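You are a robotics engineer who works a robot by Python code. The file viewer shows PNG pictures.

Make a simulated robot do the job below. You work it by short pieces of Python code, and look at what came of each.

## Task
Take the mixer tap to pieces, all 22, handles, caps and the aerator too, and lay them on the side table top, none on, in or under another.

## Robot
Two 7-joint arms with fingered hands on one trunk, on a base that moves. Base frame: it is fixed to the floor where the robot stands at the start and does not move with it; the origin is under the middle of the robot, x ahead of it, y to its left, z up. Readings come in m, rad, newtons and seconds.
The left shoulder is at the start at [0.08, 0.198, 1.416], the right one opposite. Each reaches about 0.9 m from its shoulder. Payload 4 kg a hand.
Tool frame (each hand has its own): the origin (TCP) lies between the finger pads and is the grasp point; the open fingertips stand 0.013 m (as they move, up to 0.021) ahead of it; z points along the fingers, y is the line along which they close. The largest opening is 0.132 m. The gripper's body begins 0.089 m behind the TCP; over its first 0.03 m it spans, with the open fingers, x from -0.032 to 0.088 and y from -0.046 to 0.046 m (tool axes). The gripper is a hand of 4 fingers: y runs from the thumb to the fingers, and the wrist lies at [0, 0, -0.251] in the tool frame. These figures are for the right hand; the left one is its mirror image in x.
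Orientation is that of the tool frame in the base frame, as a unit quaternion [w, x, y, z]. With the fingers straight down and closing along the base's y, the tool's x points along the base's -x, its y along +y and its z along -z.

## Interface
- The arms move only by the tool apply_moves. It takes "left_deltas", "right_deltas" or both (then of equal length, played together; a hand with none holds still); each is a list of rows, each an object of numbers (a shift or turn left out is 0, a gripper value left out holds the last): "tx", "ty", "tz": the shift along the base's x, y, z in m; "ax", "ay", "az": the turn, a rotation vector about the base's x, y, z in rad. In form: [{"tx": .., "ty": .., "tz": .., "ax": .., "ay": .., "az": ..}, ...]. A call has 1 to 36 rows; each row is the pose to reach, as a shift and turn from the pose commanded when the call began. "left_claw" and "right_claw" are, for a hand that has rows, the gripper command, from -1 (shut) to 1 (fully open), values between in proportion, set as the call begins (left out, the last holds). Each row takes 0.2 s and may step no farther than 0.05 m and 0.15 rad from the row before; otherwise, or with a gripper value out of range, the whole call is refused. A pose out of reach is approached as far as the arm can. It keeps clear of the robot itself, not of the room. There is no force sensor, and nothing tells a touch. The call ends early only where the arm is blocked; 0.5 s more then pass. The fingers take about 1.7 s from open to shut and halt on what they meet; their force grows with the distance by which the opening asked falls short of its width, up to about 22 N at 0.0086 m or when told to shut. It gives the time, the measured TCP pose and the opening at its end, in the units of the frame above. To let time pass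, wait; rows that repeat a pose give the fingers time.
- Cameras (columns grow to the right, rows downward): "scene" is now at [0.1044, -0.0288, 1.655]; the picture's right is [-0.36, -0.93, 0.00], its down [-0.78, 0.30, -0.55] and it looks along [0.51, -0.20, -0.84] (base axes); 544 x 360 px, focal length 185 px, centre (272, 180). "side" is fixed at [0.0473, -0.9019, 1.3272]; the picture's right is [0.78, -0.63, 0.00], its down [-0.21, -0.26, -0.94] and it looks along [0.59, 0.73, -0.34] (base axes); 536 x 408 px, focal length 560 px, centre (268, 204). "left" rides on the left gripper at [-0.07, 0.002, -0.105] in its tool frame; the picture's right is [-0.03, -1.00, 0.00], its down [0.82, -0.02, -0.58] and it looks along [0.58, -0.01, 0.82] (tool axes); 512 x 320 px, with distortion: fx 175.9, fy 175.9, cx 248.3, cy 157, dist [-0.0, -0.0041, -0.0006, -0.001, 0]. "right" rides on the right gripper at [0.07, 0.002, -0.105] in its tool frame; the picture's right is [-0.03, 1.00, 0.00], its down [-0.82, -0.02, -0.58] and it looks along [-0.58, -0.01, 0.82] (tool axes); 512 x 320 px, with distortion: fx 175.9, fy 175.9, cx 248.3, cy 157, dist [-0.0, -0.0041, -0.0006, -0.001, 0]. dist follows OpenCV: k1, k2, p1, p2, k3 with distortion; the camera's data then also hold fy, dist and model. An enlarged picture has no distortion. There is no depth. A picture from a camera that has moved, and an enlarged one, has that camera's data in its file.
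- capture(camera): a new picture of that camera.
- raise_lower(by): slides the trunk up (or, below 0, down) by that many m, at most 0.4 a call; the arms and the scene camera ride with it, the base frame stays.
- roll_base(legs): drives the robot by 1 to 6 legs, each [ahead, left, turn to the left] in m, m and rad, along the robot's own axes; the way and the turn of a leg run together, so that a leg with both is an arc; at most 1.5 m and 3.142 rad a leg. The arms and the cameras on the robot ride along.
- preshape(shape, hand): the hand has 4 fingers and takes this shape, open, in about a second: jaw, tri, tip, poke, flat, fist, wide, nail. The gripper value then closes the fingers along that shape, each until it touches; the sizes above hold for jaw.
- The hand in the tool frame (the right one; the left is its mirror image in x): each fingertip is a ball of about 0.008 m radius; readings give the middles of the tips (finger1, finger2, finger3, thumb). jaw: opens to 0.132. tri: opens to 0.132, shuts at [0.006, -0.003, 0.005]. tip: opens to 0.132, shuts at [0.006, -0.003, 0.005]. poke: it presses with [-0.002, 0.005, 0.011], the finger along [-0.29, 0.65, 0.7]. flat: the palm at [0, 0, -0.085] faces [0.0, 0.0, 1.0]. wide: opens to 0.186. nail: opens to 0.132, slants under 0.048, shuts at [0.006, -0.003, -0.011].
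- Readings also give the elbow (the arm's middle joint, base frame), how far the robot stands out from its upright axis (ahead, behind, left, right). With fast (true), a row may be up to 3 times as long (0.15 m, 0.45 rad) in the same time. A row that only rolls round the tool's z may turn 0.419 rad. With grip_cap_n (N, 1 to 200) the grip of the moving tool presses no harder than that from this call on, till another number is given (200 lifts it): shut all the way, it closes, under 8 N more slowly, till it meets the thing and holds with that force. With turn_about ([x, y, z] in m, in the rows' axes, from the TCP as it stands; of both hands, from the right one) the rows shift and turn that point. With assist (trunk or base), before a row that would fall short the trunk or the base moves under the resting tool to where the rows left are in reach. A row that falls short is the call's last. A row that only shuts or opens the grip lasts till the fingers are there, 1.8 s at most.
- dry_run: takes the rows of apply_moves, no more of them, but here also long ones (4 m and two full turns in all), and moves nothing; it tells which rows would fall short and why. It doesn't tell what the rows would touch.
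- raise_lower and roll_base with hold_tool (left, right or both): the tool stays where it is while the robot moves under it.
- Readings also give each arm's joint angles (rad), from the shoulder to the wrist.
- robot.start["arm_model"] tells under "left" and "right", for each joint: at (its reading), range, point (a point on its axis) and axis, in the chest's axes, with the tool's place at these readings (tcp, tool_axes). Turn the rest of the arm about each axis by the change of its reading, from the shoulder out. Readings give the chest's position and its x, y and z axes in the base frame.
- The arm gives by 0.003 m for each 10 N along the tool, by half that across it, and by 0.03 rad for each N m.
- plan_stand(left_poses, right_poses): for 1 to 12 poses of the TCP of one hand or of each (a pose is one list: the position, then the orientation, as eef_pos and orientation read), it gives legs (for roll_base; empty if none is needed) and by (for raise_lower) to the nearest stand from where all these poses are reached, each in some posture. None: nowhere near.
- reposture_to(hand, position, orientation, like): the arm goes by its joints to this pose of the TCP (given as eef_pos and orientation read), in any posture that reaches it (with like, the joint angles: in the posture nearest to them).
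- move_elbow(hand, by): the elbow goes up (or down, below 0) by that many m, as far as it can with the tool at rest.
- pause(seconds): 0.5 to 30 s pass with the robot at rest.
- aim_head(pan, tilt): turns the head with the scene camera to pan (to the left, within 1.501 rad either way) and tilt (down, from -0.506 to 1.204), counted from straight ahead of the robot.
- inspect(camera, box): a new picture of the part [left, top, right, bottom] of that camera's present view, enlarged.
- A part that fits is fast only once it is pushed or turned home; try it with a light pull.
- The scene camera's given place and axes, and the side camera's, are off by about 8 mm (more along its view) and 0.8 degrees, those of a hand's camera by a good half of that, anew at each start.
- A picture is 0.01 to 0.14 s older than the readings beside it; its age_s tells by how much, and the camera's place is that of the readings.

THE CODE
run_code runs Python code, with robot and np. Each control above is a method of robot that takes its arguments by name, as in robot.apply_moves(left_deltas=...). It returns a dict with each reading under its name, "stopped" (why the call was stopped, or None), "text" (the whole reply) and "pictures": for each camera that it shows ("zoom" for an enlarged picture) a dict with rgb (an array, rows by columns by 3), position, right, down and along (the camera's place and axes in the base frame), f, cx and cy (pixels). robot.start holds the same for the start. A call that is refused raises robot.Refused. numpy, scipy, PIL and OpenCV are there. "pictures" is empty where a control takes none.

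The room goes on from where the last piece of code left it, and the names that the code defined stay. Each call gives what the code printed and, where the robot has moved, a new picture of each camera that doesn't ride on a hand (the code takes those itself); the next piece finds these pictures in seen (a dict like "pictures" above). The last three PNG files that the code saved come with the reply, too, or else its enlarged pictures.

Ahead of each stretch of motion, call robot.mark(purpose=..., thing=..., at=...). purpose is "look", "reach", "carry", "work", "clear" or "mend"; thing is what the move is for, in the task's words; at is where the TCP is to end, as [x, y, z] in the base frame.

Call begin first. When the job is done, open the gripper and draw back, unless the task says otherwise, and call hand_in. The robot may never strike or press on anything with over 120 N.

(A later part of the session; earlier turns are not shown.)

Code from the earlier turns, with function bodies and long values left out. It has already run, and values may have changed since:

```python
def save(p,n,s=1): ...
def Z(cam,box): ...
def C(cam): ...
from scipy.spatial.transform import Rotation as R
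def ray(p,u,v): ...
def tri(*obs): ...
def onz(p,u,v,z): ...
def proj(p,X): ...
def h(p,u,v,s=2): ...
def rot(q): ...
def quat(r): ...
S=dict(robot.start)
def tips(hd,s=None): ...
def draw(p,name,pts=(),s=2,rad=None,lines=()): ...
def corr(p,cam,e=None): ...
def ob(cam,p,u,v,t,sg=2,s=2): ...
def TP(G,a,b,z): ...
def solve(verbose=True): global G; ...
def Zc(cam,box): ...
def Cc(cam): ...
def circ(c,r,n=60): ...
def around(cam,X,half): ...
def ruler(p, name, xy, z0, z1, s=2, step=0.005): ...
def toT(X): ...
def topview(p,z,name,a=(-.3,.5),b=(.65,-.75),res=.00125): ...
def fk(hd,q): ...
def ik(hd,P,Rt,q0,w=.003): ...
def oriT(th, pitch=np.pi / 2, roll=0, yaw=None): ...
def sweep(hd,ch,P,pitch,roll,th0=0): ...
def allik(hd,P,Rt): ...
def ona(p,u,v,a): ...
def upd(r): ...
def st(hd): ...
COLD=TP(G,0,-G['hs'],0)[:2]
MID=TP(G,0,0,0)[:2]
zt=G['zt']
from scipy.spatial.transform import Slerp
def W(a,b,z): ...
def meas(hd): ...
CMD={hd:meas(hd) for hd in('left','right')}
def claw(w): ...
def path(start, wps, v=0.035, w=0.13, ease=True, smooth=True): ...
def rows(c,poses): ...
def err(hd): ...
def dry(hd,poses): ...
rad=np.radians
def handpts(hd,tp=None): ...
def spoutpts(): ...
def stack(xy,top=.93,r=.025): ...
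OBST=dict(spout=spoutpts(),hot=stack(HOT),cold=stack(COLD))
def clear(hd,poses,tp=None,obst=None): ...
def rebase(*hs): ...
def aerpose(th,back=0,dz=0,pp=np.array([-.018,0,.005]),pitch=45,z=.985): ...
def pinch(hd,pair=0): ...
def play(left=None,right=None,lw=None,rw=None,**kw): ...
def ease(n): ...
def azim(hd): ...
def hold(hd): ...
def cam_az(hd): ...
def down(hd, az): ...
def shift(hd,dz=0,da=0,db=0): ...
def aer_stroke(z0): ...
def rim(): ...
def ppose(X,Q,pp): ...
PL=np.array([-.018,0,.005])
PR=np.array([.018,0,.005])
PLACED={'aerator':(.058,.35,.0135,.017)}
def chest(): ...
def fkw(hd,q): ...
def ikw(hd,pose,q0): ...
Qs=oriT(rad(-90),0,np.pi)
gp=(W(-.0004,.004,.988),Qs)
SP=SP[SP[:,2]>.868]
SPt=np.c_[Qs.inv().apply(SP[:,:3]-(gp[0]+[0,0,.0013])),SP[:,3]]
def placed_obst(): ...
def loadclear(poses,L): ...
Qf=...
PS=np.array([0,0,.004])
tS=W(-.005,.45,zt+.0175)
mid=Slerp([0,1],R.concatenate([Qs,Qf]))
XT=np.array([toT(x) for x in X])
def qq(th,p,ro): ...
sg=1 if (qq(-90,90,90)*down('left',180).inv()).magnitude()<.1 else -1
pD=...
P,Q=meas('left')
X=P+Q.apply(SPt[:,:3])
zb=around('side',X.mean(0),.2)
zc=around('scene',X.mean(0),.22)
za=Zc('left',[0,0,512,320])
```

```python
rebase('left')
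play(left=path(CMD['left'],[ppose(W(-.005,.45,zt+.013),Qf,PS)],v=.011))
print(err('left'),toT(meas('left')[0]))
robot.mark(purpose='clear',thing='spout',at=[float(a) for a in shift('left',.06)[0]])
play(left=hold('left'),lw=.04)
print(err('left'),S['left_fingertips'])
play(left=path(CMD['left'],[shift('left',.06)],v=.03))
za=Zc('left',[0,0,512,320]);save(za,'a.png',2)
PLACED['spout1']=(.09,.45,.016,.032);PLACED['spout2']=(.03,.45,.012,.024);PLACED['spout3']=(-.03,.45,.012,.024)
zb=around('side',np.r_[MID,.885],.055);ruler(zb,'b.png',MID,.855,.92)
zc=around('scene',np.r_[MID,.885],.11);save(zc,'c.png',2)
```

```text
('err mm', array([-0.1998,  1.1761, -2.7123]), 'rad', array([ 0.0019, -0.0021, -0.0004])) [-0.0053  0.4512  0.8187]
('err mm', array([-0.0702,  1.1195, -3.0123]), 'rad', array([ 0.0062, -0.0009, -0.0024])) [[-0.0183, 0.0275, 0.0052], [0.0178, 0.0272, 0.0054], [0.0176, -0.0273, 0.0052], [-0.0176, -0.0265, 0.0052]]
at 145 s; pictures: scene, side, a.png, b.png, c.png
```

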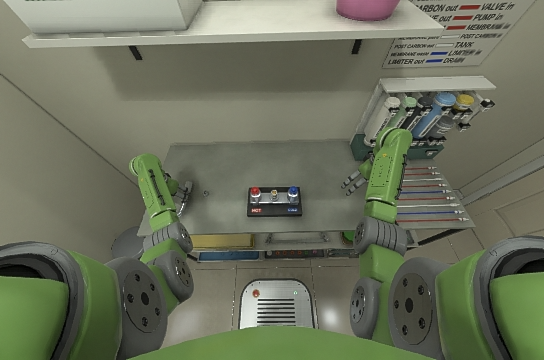

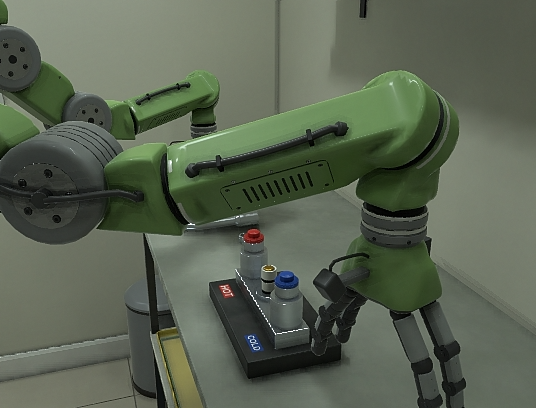

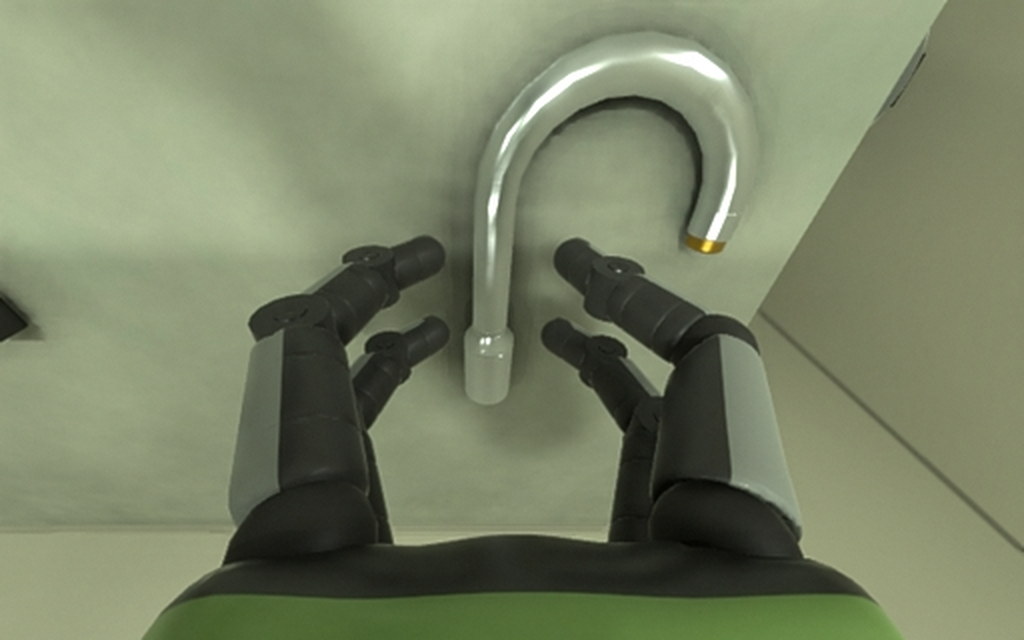

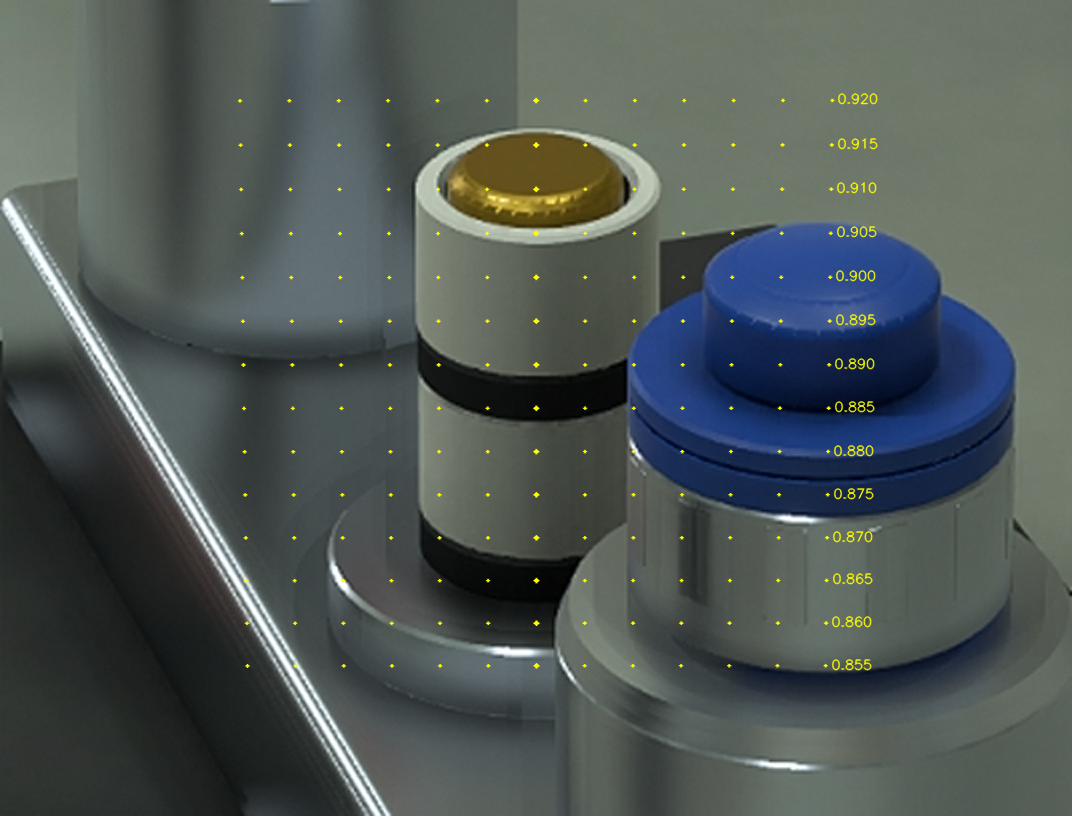

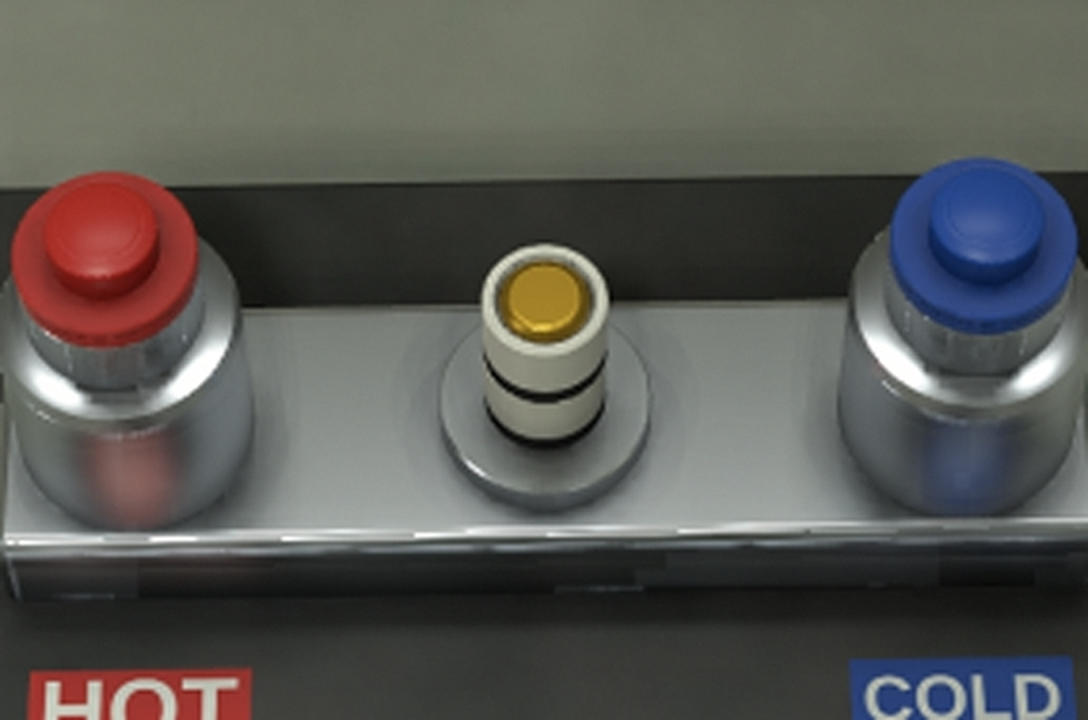

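```python
rebase('left');print(err('right'))
for hd,s_ in(('right',-1),('left',1)):
    for a,b in((-.1,.185),(.06,.185),(.14,.185),(-.1,.41),(.06,.41),(.06,.335),(.14,.26)):
        pp=path(CMD[hd],[ppose(W(a,s_*b,zt+.01),down(hd,180),PR if s_<0 else PL)],v=.1,w=.4)
        t=robot.dry_run(**{hd+'_deltas':rows(CMD[hd],pp)})['text'].split('\n')[0];print(hd,a,b,t[:130])
def PP(hd,mode='pinch'): return np.array([0,0,.005]) if mode=='jaw' else (PL if hd=='left' else PR)
def gpose(hd,X,az=180,mode='pinch'): return ppose(X,down(hd,az),PP(hd,mode))
pE=path(CMD['right'],[gpose('right',W(0,-.2,.985)),gpose('right',np.r_[COLD,.972])])
print(clear('right',pE));dry('right',pE)
```

```text
('err mm', array([-0.0789,  2.1175,  1.5   ]), 'rad', array([ 0.004,  0.004, -0.002]))
right -0.1 0.185 every row is in reach
right 0.06 0.185 every row is in reach
right 0.14 0.185 right hand would fall short: row 4 (row 4: the arm is stretched; short by 0.039 m and 0.052 rad; the last pose is in reach with th
right -0.1 0.41 every row is in reach
right 0.06 0.41 every row is in reach
right 0.06 0.335 every row is in reach
right 0.14 0.26 right hand would fall short: row 3, 4 (row 3: the arm is stretched; short by 0.007 m and 0.017 rad; the last pose is in reach with
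left -0.1 0.185 every row is in reach
left 0.06 0.185 every row is in reach
left 0.14 0.185 left hand would fall short: row 4, 5 (row 4: the arm is stretched; short by 0.017 m and 0.0 rad; the last pose is in reach with th
left -0.1 0.41 every row is in reach
left 0.06 0.41 every row is in reach
left 0.06 0.335 every row is in reach
left 0.14 0.26 left hand would fall short: row 3, 4 (row 3: the arm is stretched; short by 0.017 m and 0.0 rad; the last pose is in reach with th
[156 138 112  88  64  45  35  38  44  39]
every row is in reach
right fingertips at the last pose, as now bent (base frame): [[0.569, -0.278, 0.972], [0.602, -0.291, 0.972], [0.548, -0.429, 0.972], [0.514, -0.416, 0.972]]
at 145 s; pictures: scene, side
```

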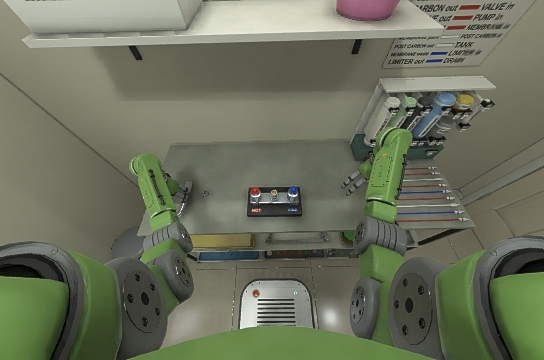

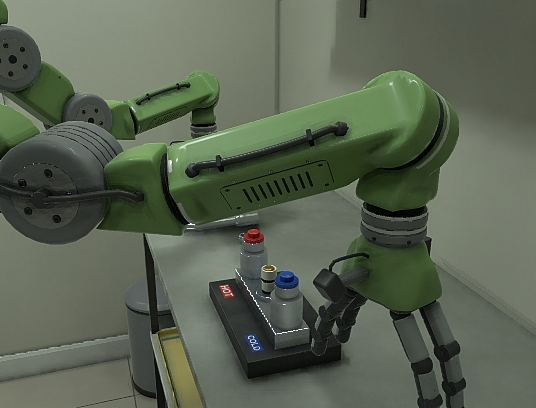

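```python
def views(hd,X,lines=(),side=.06,names=('a.png','b.png'),tp=True,hw=.06):
    T_=tips(hd) if tp else []
    zb=around('side',X,side);draw(zb,names[0],T_,rad=.008,lines=lines)
    za=around(hd,X,hw);draw(za,names[1],T_,rad=.008,lines=lines)
    return zb,za
pE=path(CMD['right'],[gpose('right',W(0,-.2,.985),235),gpose('right',np.r_[COLD,.966],250)])
print(clear('right',pE))
robot.mark(purpose='reach',thing='cold cap',at=[float(a) for a in gpose('right',np.r_[COLD,.9405],250)[0]])
play(right=pE,rw=.04)
st('right');print(err('right'),toT(pinch('right')))
_=views('right',np.r_[COLD,.94],[circ(np.r_[COLD,.933],.018),circ(np.r_[COLD,.9405],.011)])
```

```text
[157 138 113  90  71  57  49  49  56  56]
right T [ 0.0059 -0.0667  0.9712] w 0.0405 q [-0.29 -0.03  1.03  0.86  2.24  2.39 -0.26] t 147.8
('err mm', array([-0.2068,  1.0716,  0.2   ]), 'rad', array([-0.0016,  0.0036, -0.001 ])) [-0.0003 -0.0836  0.9662]
at 148 s; pictures: scene, side, a.png, b.png
```

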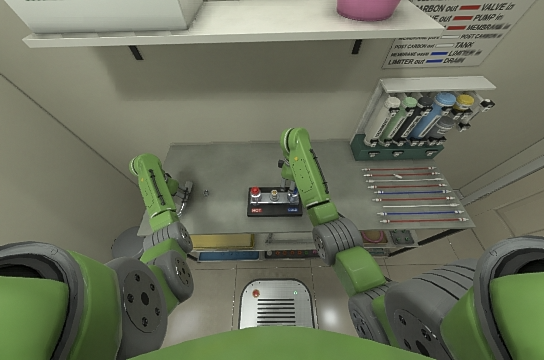

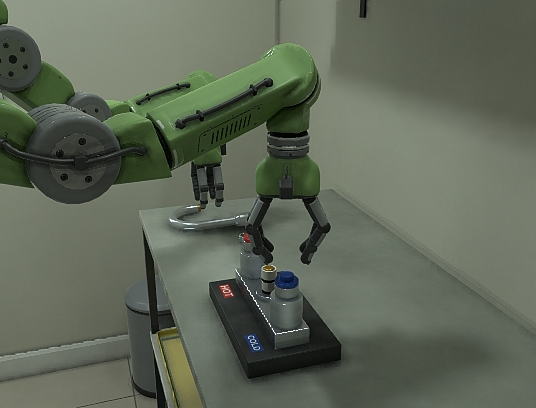

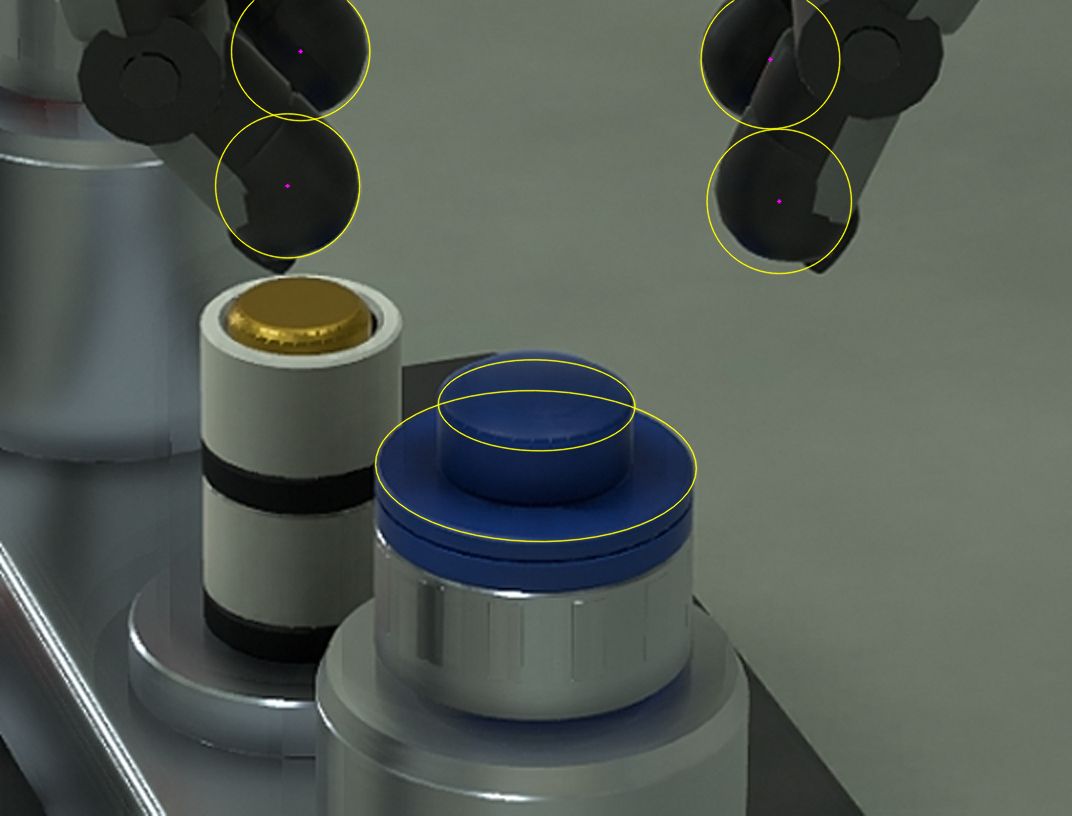

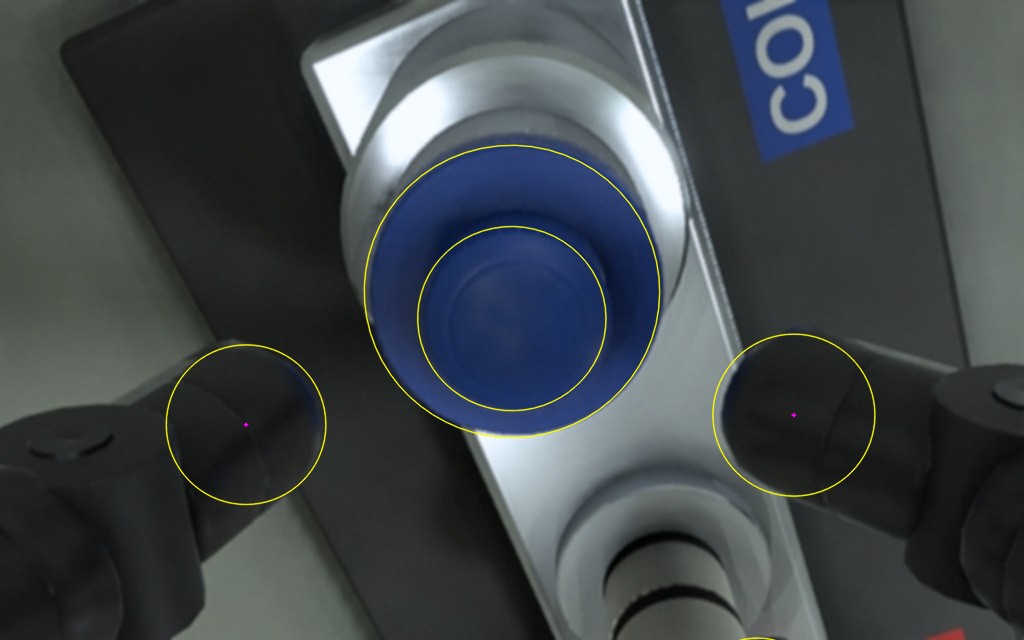

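```python
CMD['right']=(CMD['right'][0]+W(0,.001,0)-W(0,0,0),CMD['right'][1])
def pairw(hd):
    t=np.array(S[hd+'_fingertips']);return round(t[0,1]-t[3,1]-.016,4),round(t[1,1]-t[2,1]-.016,4)
def mv(hd,poses,w=None,**kw): return play(**{hd:poses,('lw' if hd=='left' else 'rw'):w},**kw)
def rep(hd): print(hd,'pinch',toT(pinch(hd)),'pairs',pairw(hd),'err',err(hd)[1].round(1),'t',S['t'])
mv('right',path(CMD['right'],[gpose('right',np.r_[COLD,.9415],250)],v=.014));rep('right')
mv('right',hold('right')*2,0,grip_cap_n=8);rep('right')
L=[circ(np.r_[COLD,.933],.018),circ(np.r_[COLD,.9415],.011)]
zb=around('side',np.r_[COLD,.935],.05);draw(zb,'c.png',tips('right'),rad=.008,lines=L)
robot.mark(purpose='work',thing='cold cap',at=[float(a) for a in shift('right',.03)[0]])
mv('right',[shift('right',d) for d in(.002,.004,.006)]);rep('right')
_=views('right',np.r_[COLD,.935],L,side=.05)
```

```text
right pinch [-0.001  -0.0868  0.9418] pairs (np.float64(0.0385), np.float64(0.039)) err [-1.  -2.4  0.4] t 149.4
right pinch [-0.0018 -0.0873  0.9421] pairs (np.float64(0.0215), np.float64(-0.0017)) err [-1.2 -2.2  0.4] t 151.1
right pinch [-0.0006 -0.0867  0.9499] pairs (np.float64(0.009), np.float64(-0.0046)) err [-0.3 -2.1  0.3] t 152.3
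at 152 s; pictures: scene, side, c.png, a.png, b.png
```

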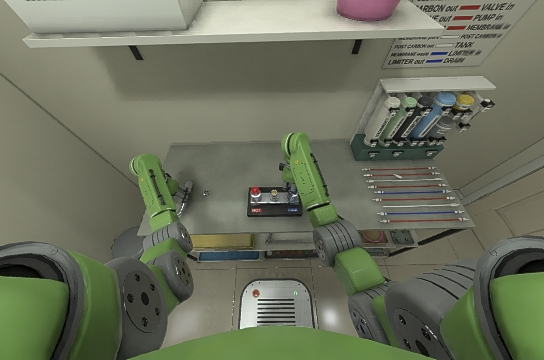

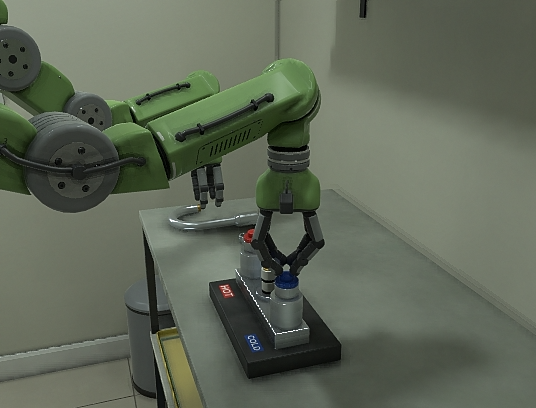

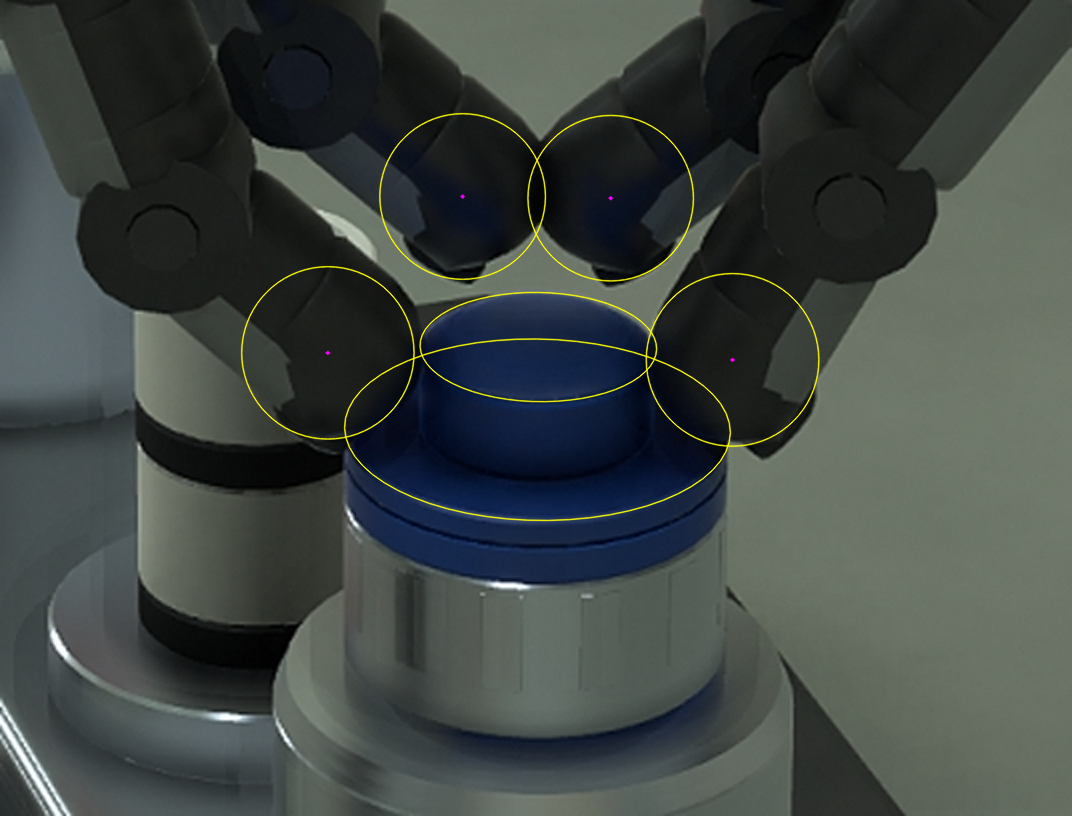

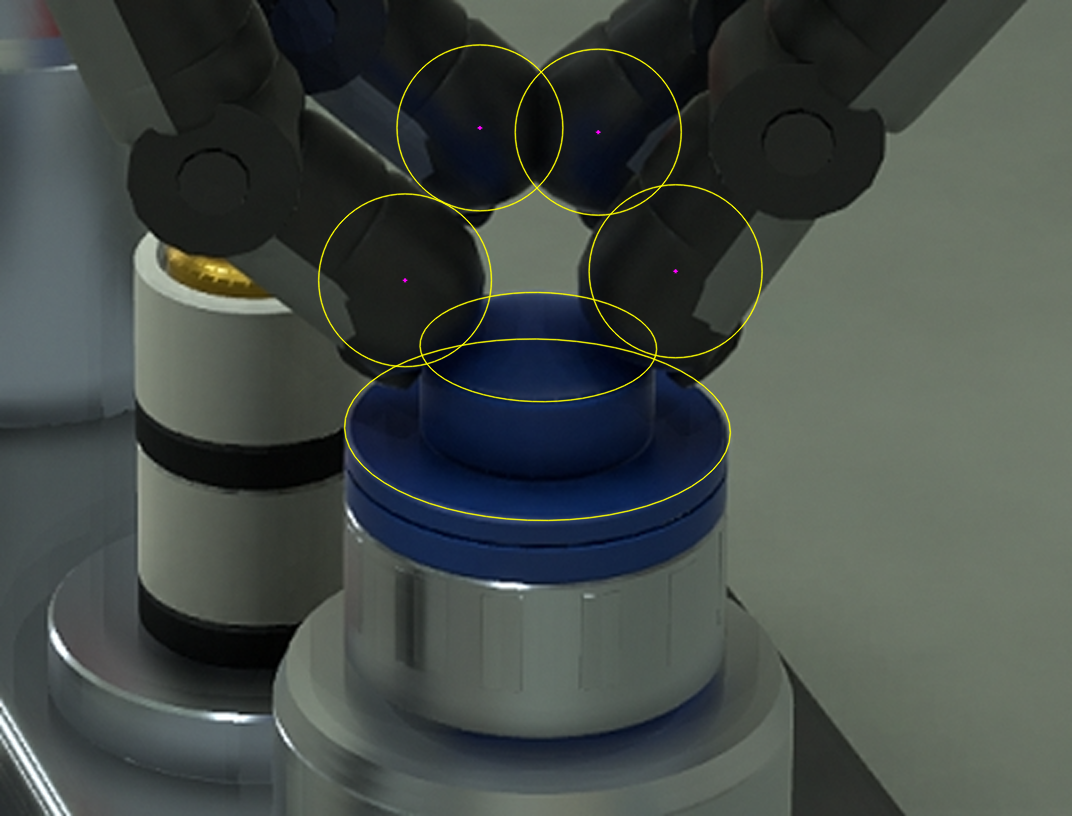

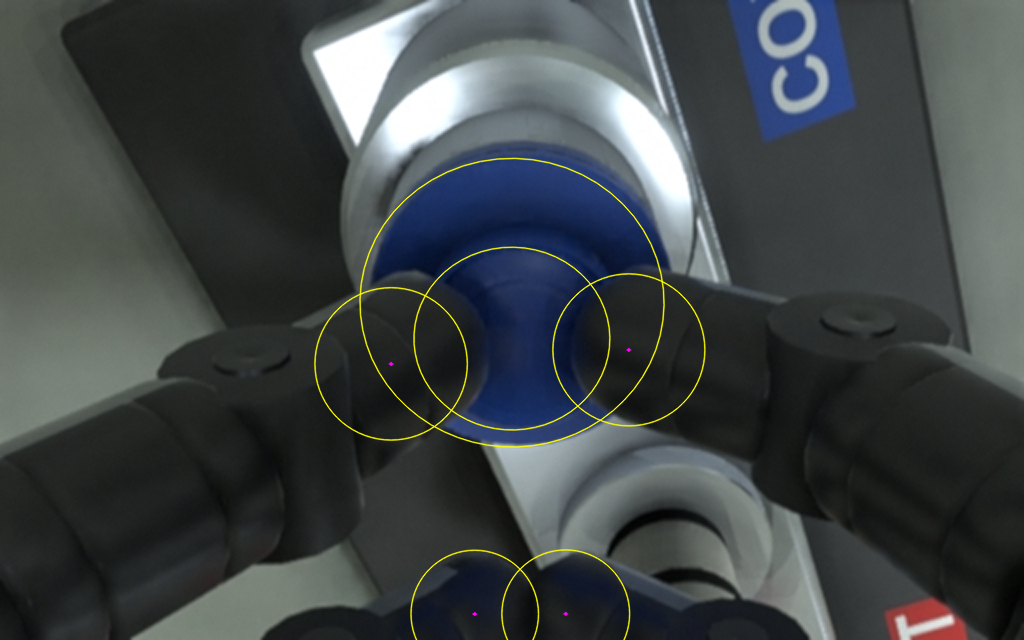

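```python
CMD['right']=(CMD['right'][0]-W(.0005,.0018,0)+W(0,0,0),CMD['right'][1])
def centre(hd): return tips(hd).mean(0)
def rep(hd): print(hd,'pinch',toT(pinch(hd)),'centre',toT(centre(hd)),'pairs',np.array(pairw(hd)),'err',err(hd)[1].round(1),'t',S['t'])
robot.mark(purpose='mend',thing='cold cap',at=[float(a) for a in gpose('right',np.r_[COLD,.9325],250,'jaw')[0]])
mv('right',[shift('right',.003),shift('right',.006)]+path(shift('right',.006),[gpose('right',np.r_[COLD,.953],250,'jaw'),gpose('right',np.r_[COLD,.9325],250,'jaw')],v=.01),.04);rep('right')
zb=around('side',np.r_[COLD,.935],.05);draw(zb,'c.png',tips('right'),rad=.008,lines=L)
_=views('right',np.r_[COLD,.935],L,side=.05)
```

```text
right pinch [-0.006  -0.1012  0.9328] centre [-0.0001 -0.0848  0.9327] pairs [0.041  0.0406] err [0.1 0.  0.2] t 154.2
at 154 s; pictures: scene, side, c.png, a.png, b.png
```

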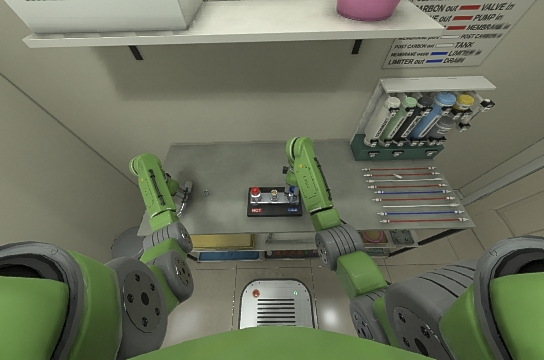

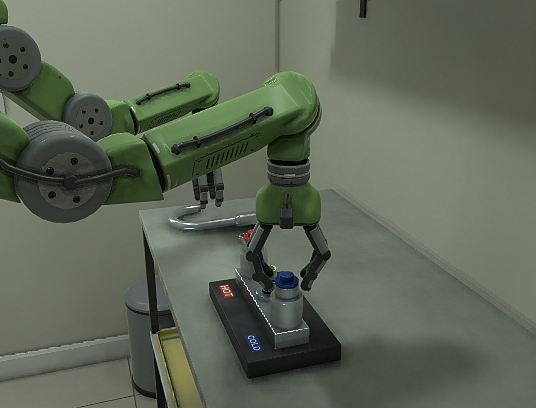

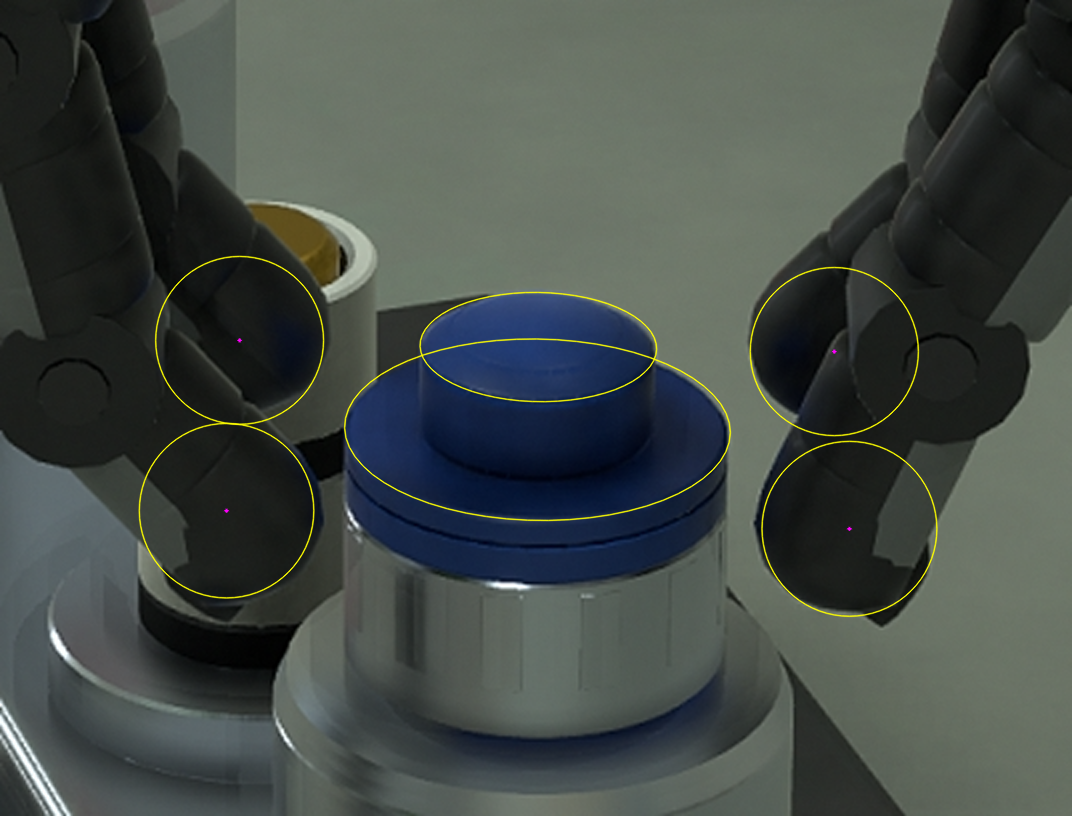

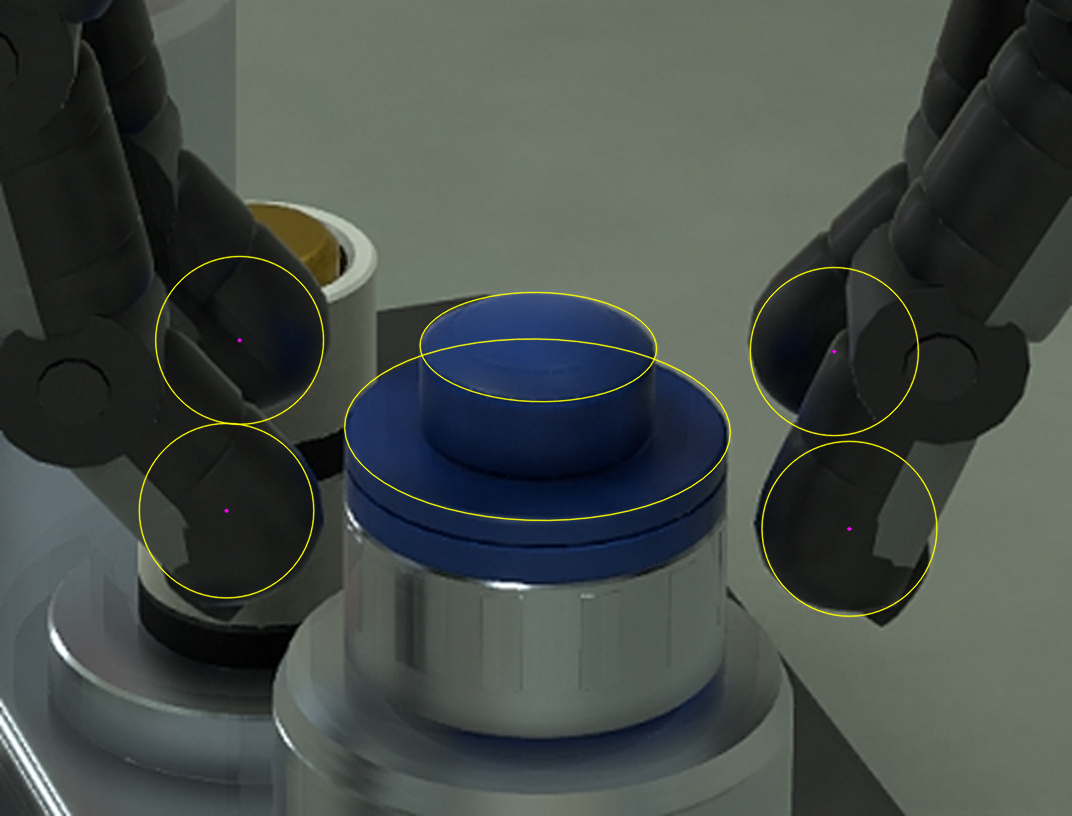

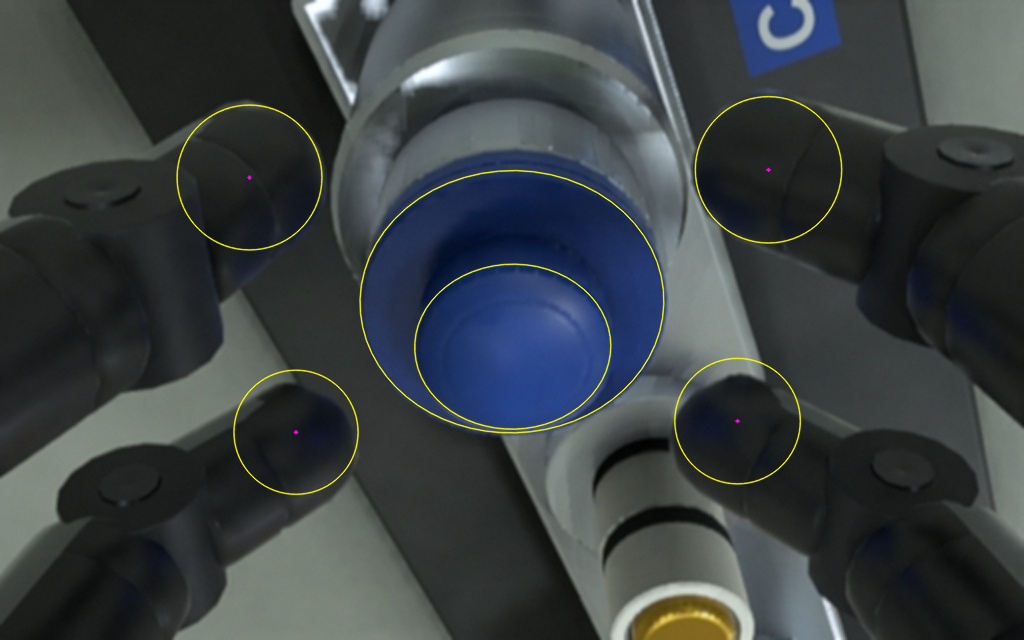

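```python
robot.mark(purpose='work',thing='cold cap',at=[float(a) for a in shift('right',.03)[0]])
mv('right',[shift('right',-.0017)]*3,0,grip_cap_n=16);rep('right')
mv('right',[shift('right',d) for d in(.0015,.003,.0045,.006)]);rep('right')
_=views('right',np.r_[COLD,.93],L,side=.05)
```

```text
right pinch [-0.0063 -0.1015  0.9304] centre [-0.0004 -0.0845  0.9304] pairs [0.016  0.0168] err [-0.9  0.4  0.4] t 155.2
right pinch [-0.0084 -0.1028  0.9353] centre [-0.001  -0.086   0.9354] pairs [0.0059 0.0066] err [ 0.  -1.1 -2.6] t 156.2
at 156 s; pictures: scene, side, a.png, b.png
```

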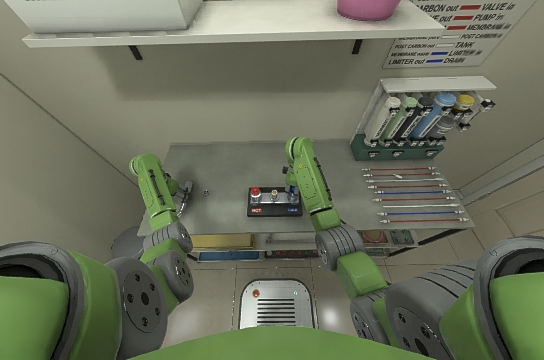

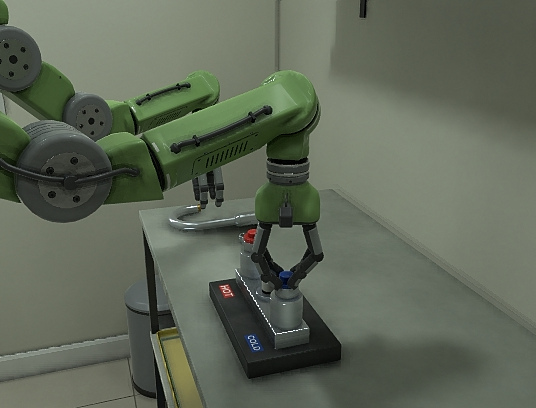

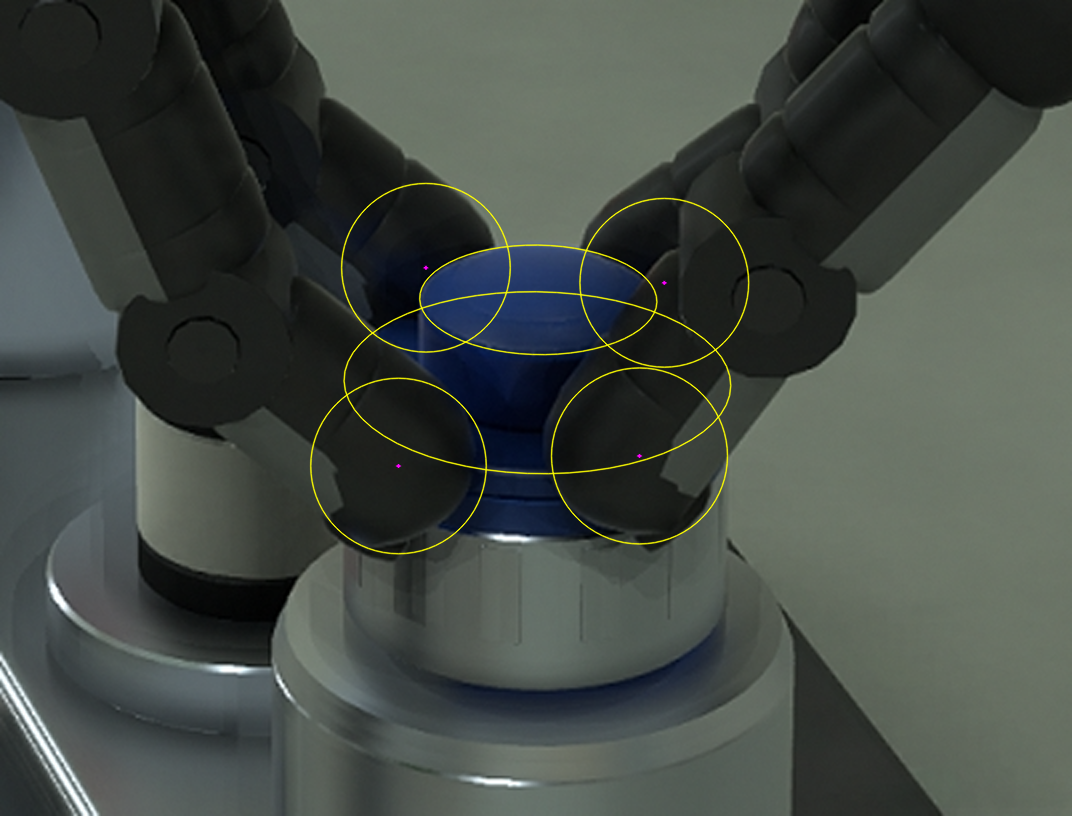

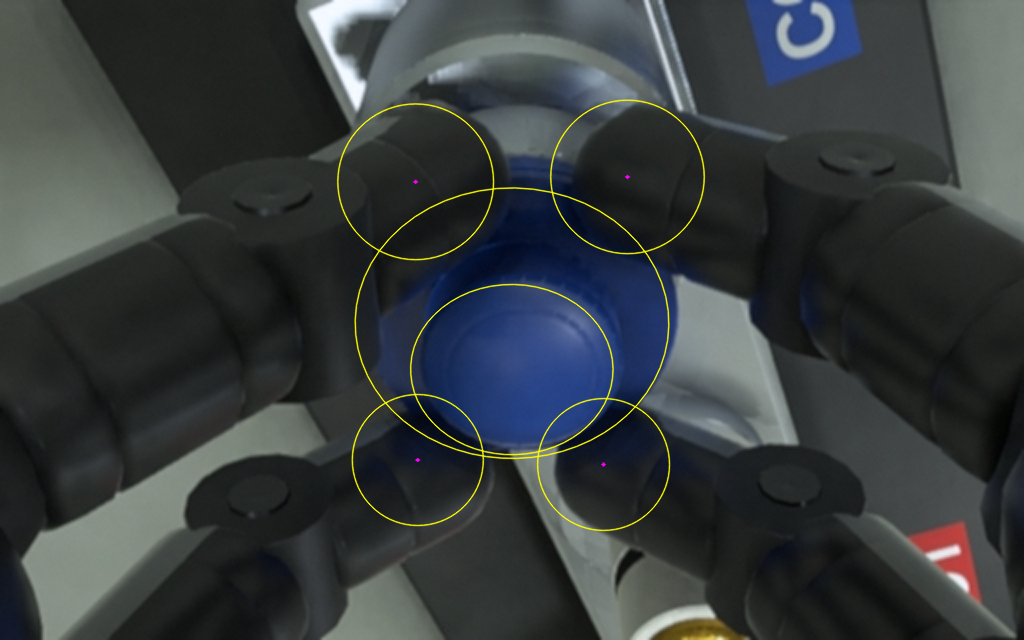

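```python
g=gpose('right',np.r_[COLD,.928],250,'jaw')
mv('right',[shift('right',-.002),shift('right',-.003),shift('right',-.005),g],.032);rep('right')
mv('right',hold('right')*8,0,grip_cap_n=200);rep('right')
zb=around('side',np.r_[COLD,.93],.05);draw(zb,'c.png',tips('right'),rad=.008,lines=L)
mv('right',[shift('right',d) for d in(.003,.006,.009)]);rep('right')
_=views('right',np.r_[COLD,.93],L,side=.05)
```

```text
right pinch [-0.0068 -0.1031  0.9286] centre [-0.001  -0.0861  0.9285] pairs [0.0315 0.0319] err [-0.7 -1.1  0.6] t 157.5
right pinch [-0.0083 -0.1017  0.9293] centre [-0.0011 -0.0845  0.9287] pairs [0.0055 0.0109] err [-0.7  0.8 -0.5] t 159.8
right pinch [-0.0079 -0.1023  0.9402] centre [-0.0002 -0.0849  0.9394] pairs [0.0055 0.0095] err [-0.3  0.2  1.3] t 160.9
at 161 s; pictures: scene, side, c.png, a.png, b.png
```

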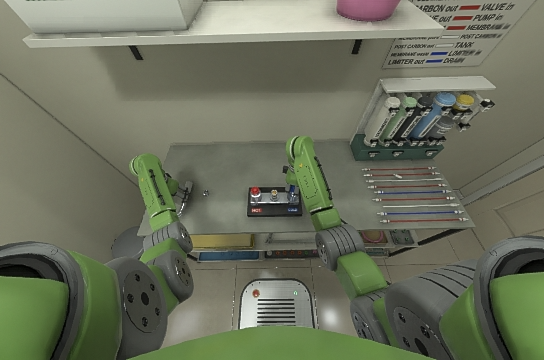

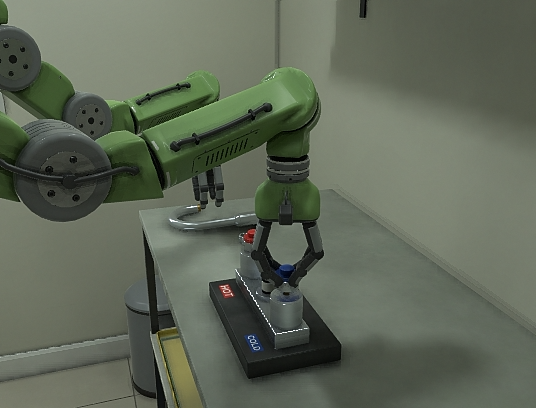

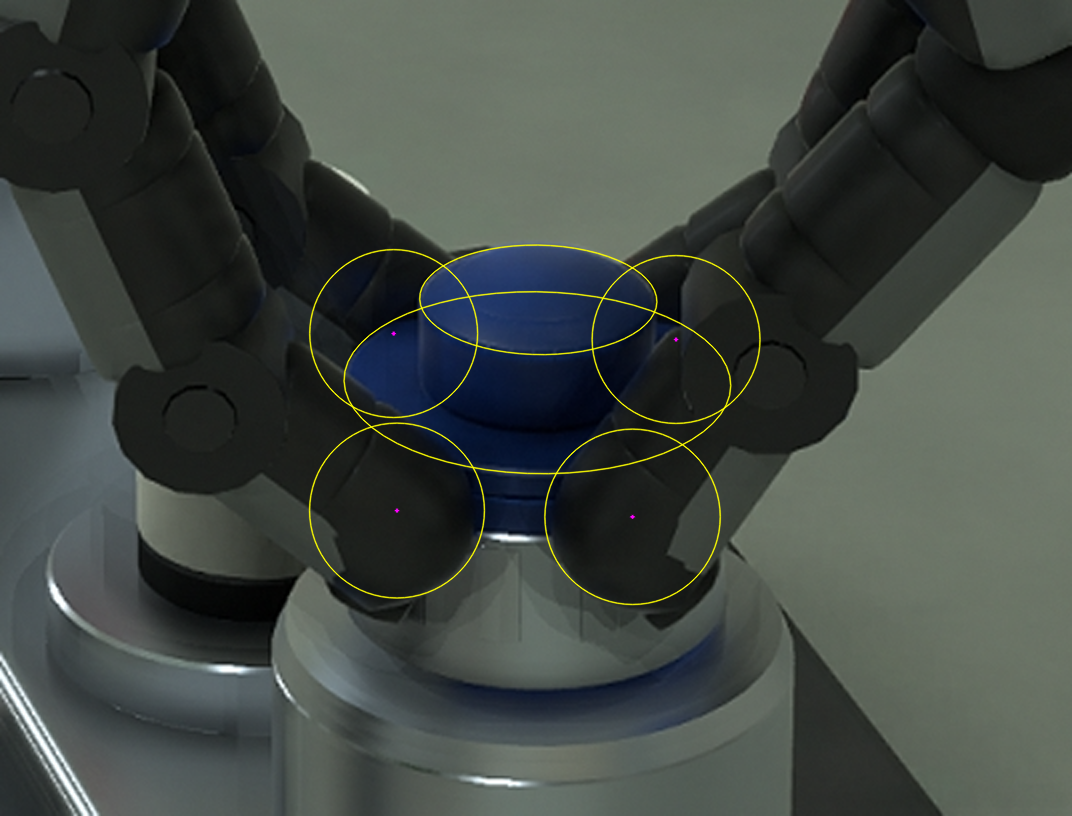

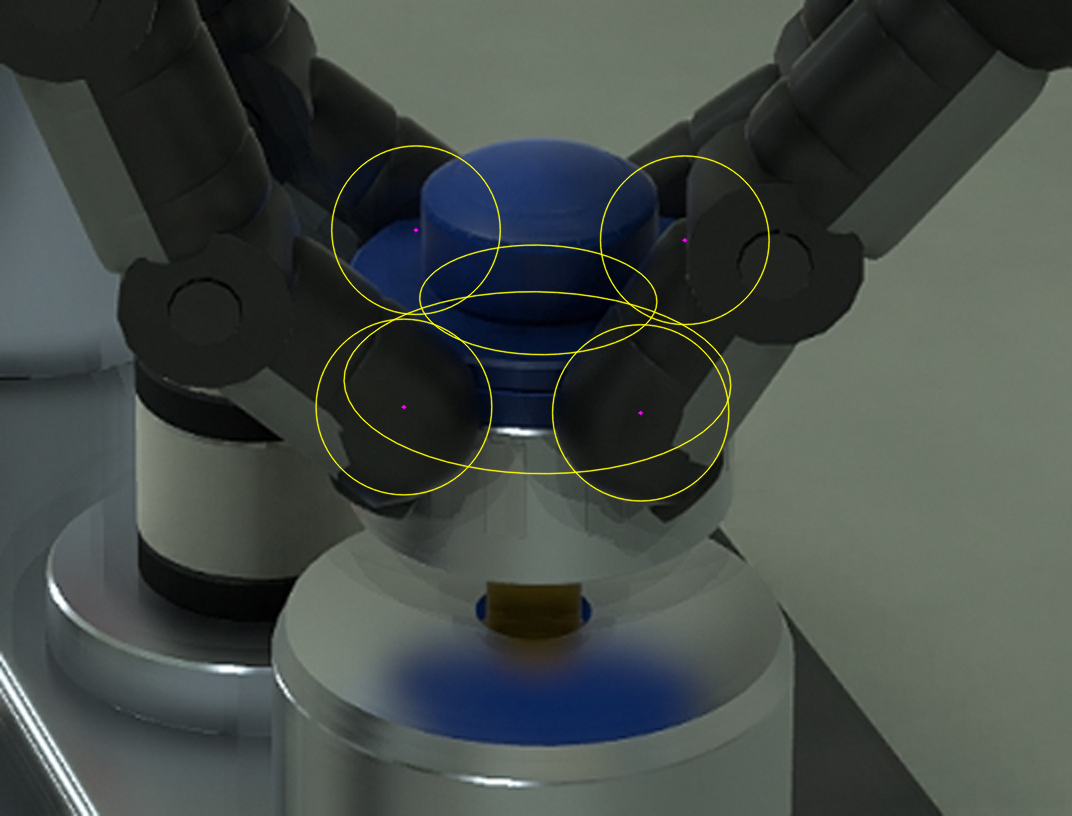

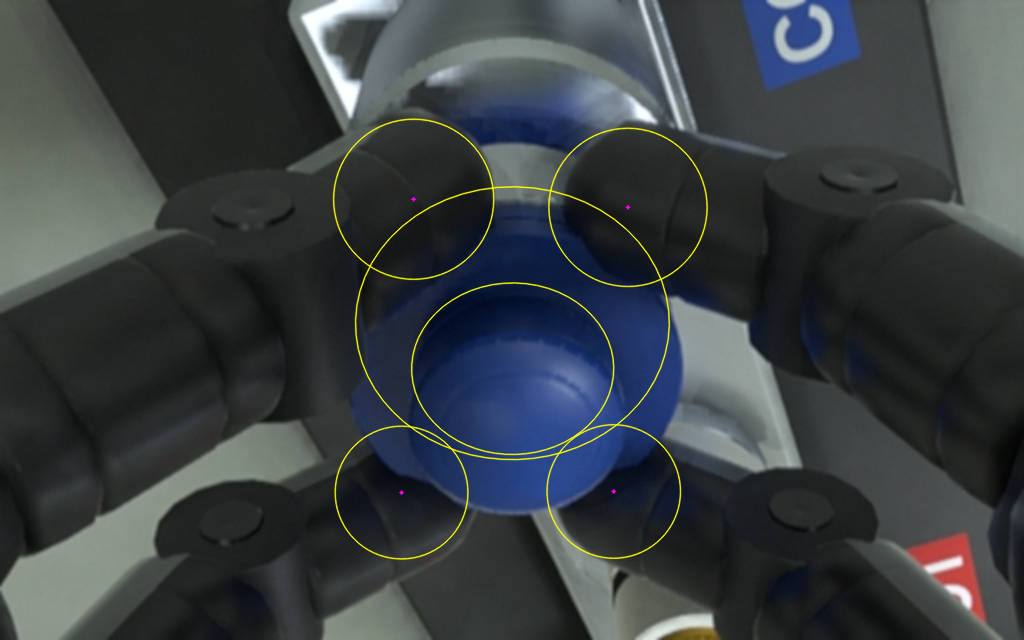

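```python
zb=around('side',np.r_[COLD,.935],.025);save(zb,'c.png',2)
robot.mark(purpose='mend',thing='cold handle',at=[float(a) for a in shift('right',-.013)[0]])
mv('right',[shift('right',d) for d in(-.004,-.008,-.011,-.014)]);rep('right')
_=views('right',np.r_[COLD,.93],L,side=.05)
```

```text
right pinch [-0.0085 -0.1017  0.9284] centre [-0.0008 -0.0844  0.9281] pairs [0.0058 0.0095] err [-0.9  0.8  4.3] t 162.2
at 162 s; pictures: scene, side, c.png, a.png, b.png
```

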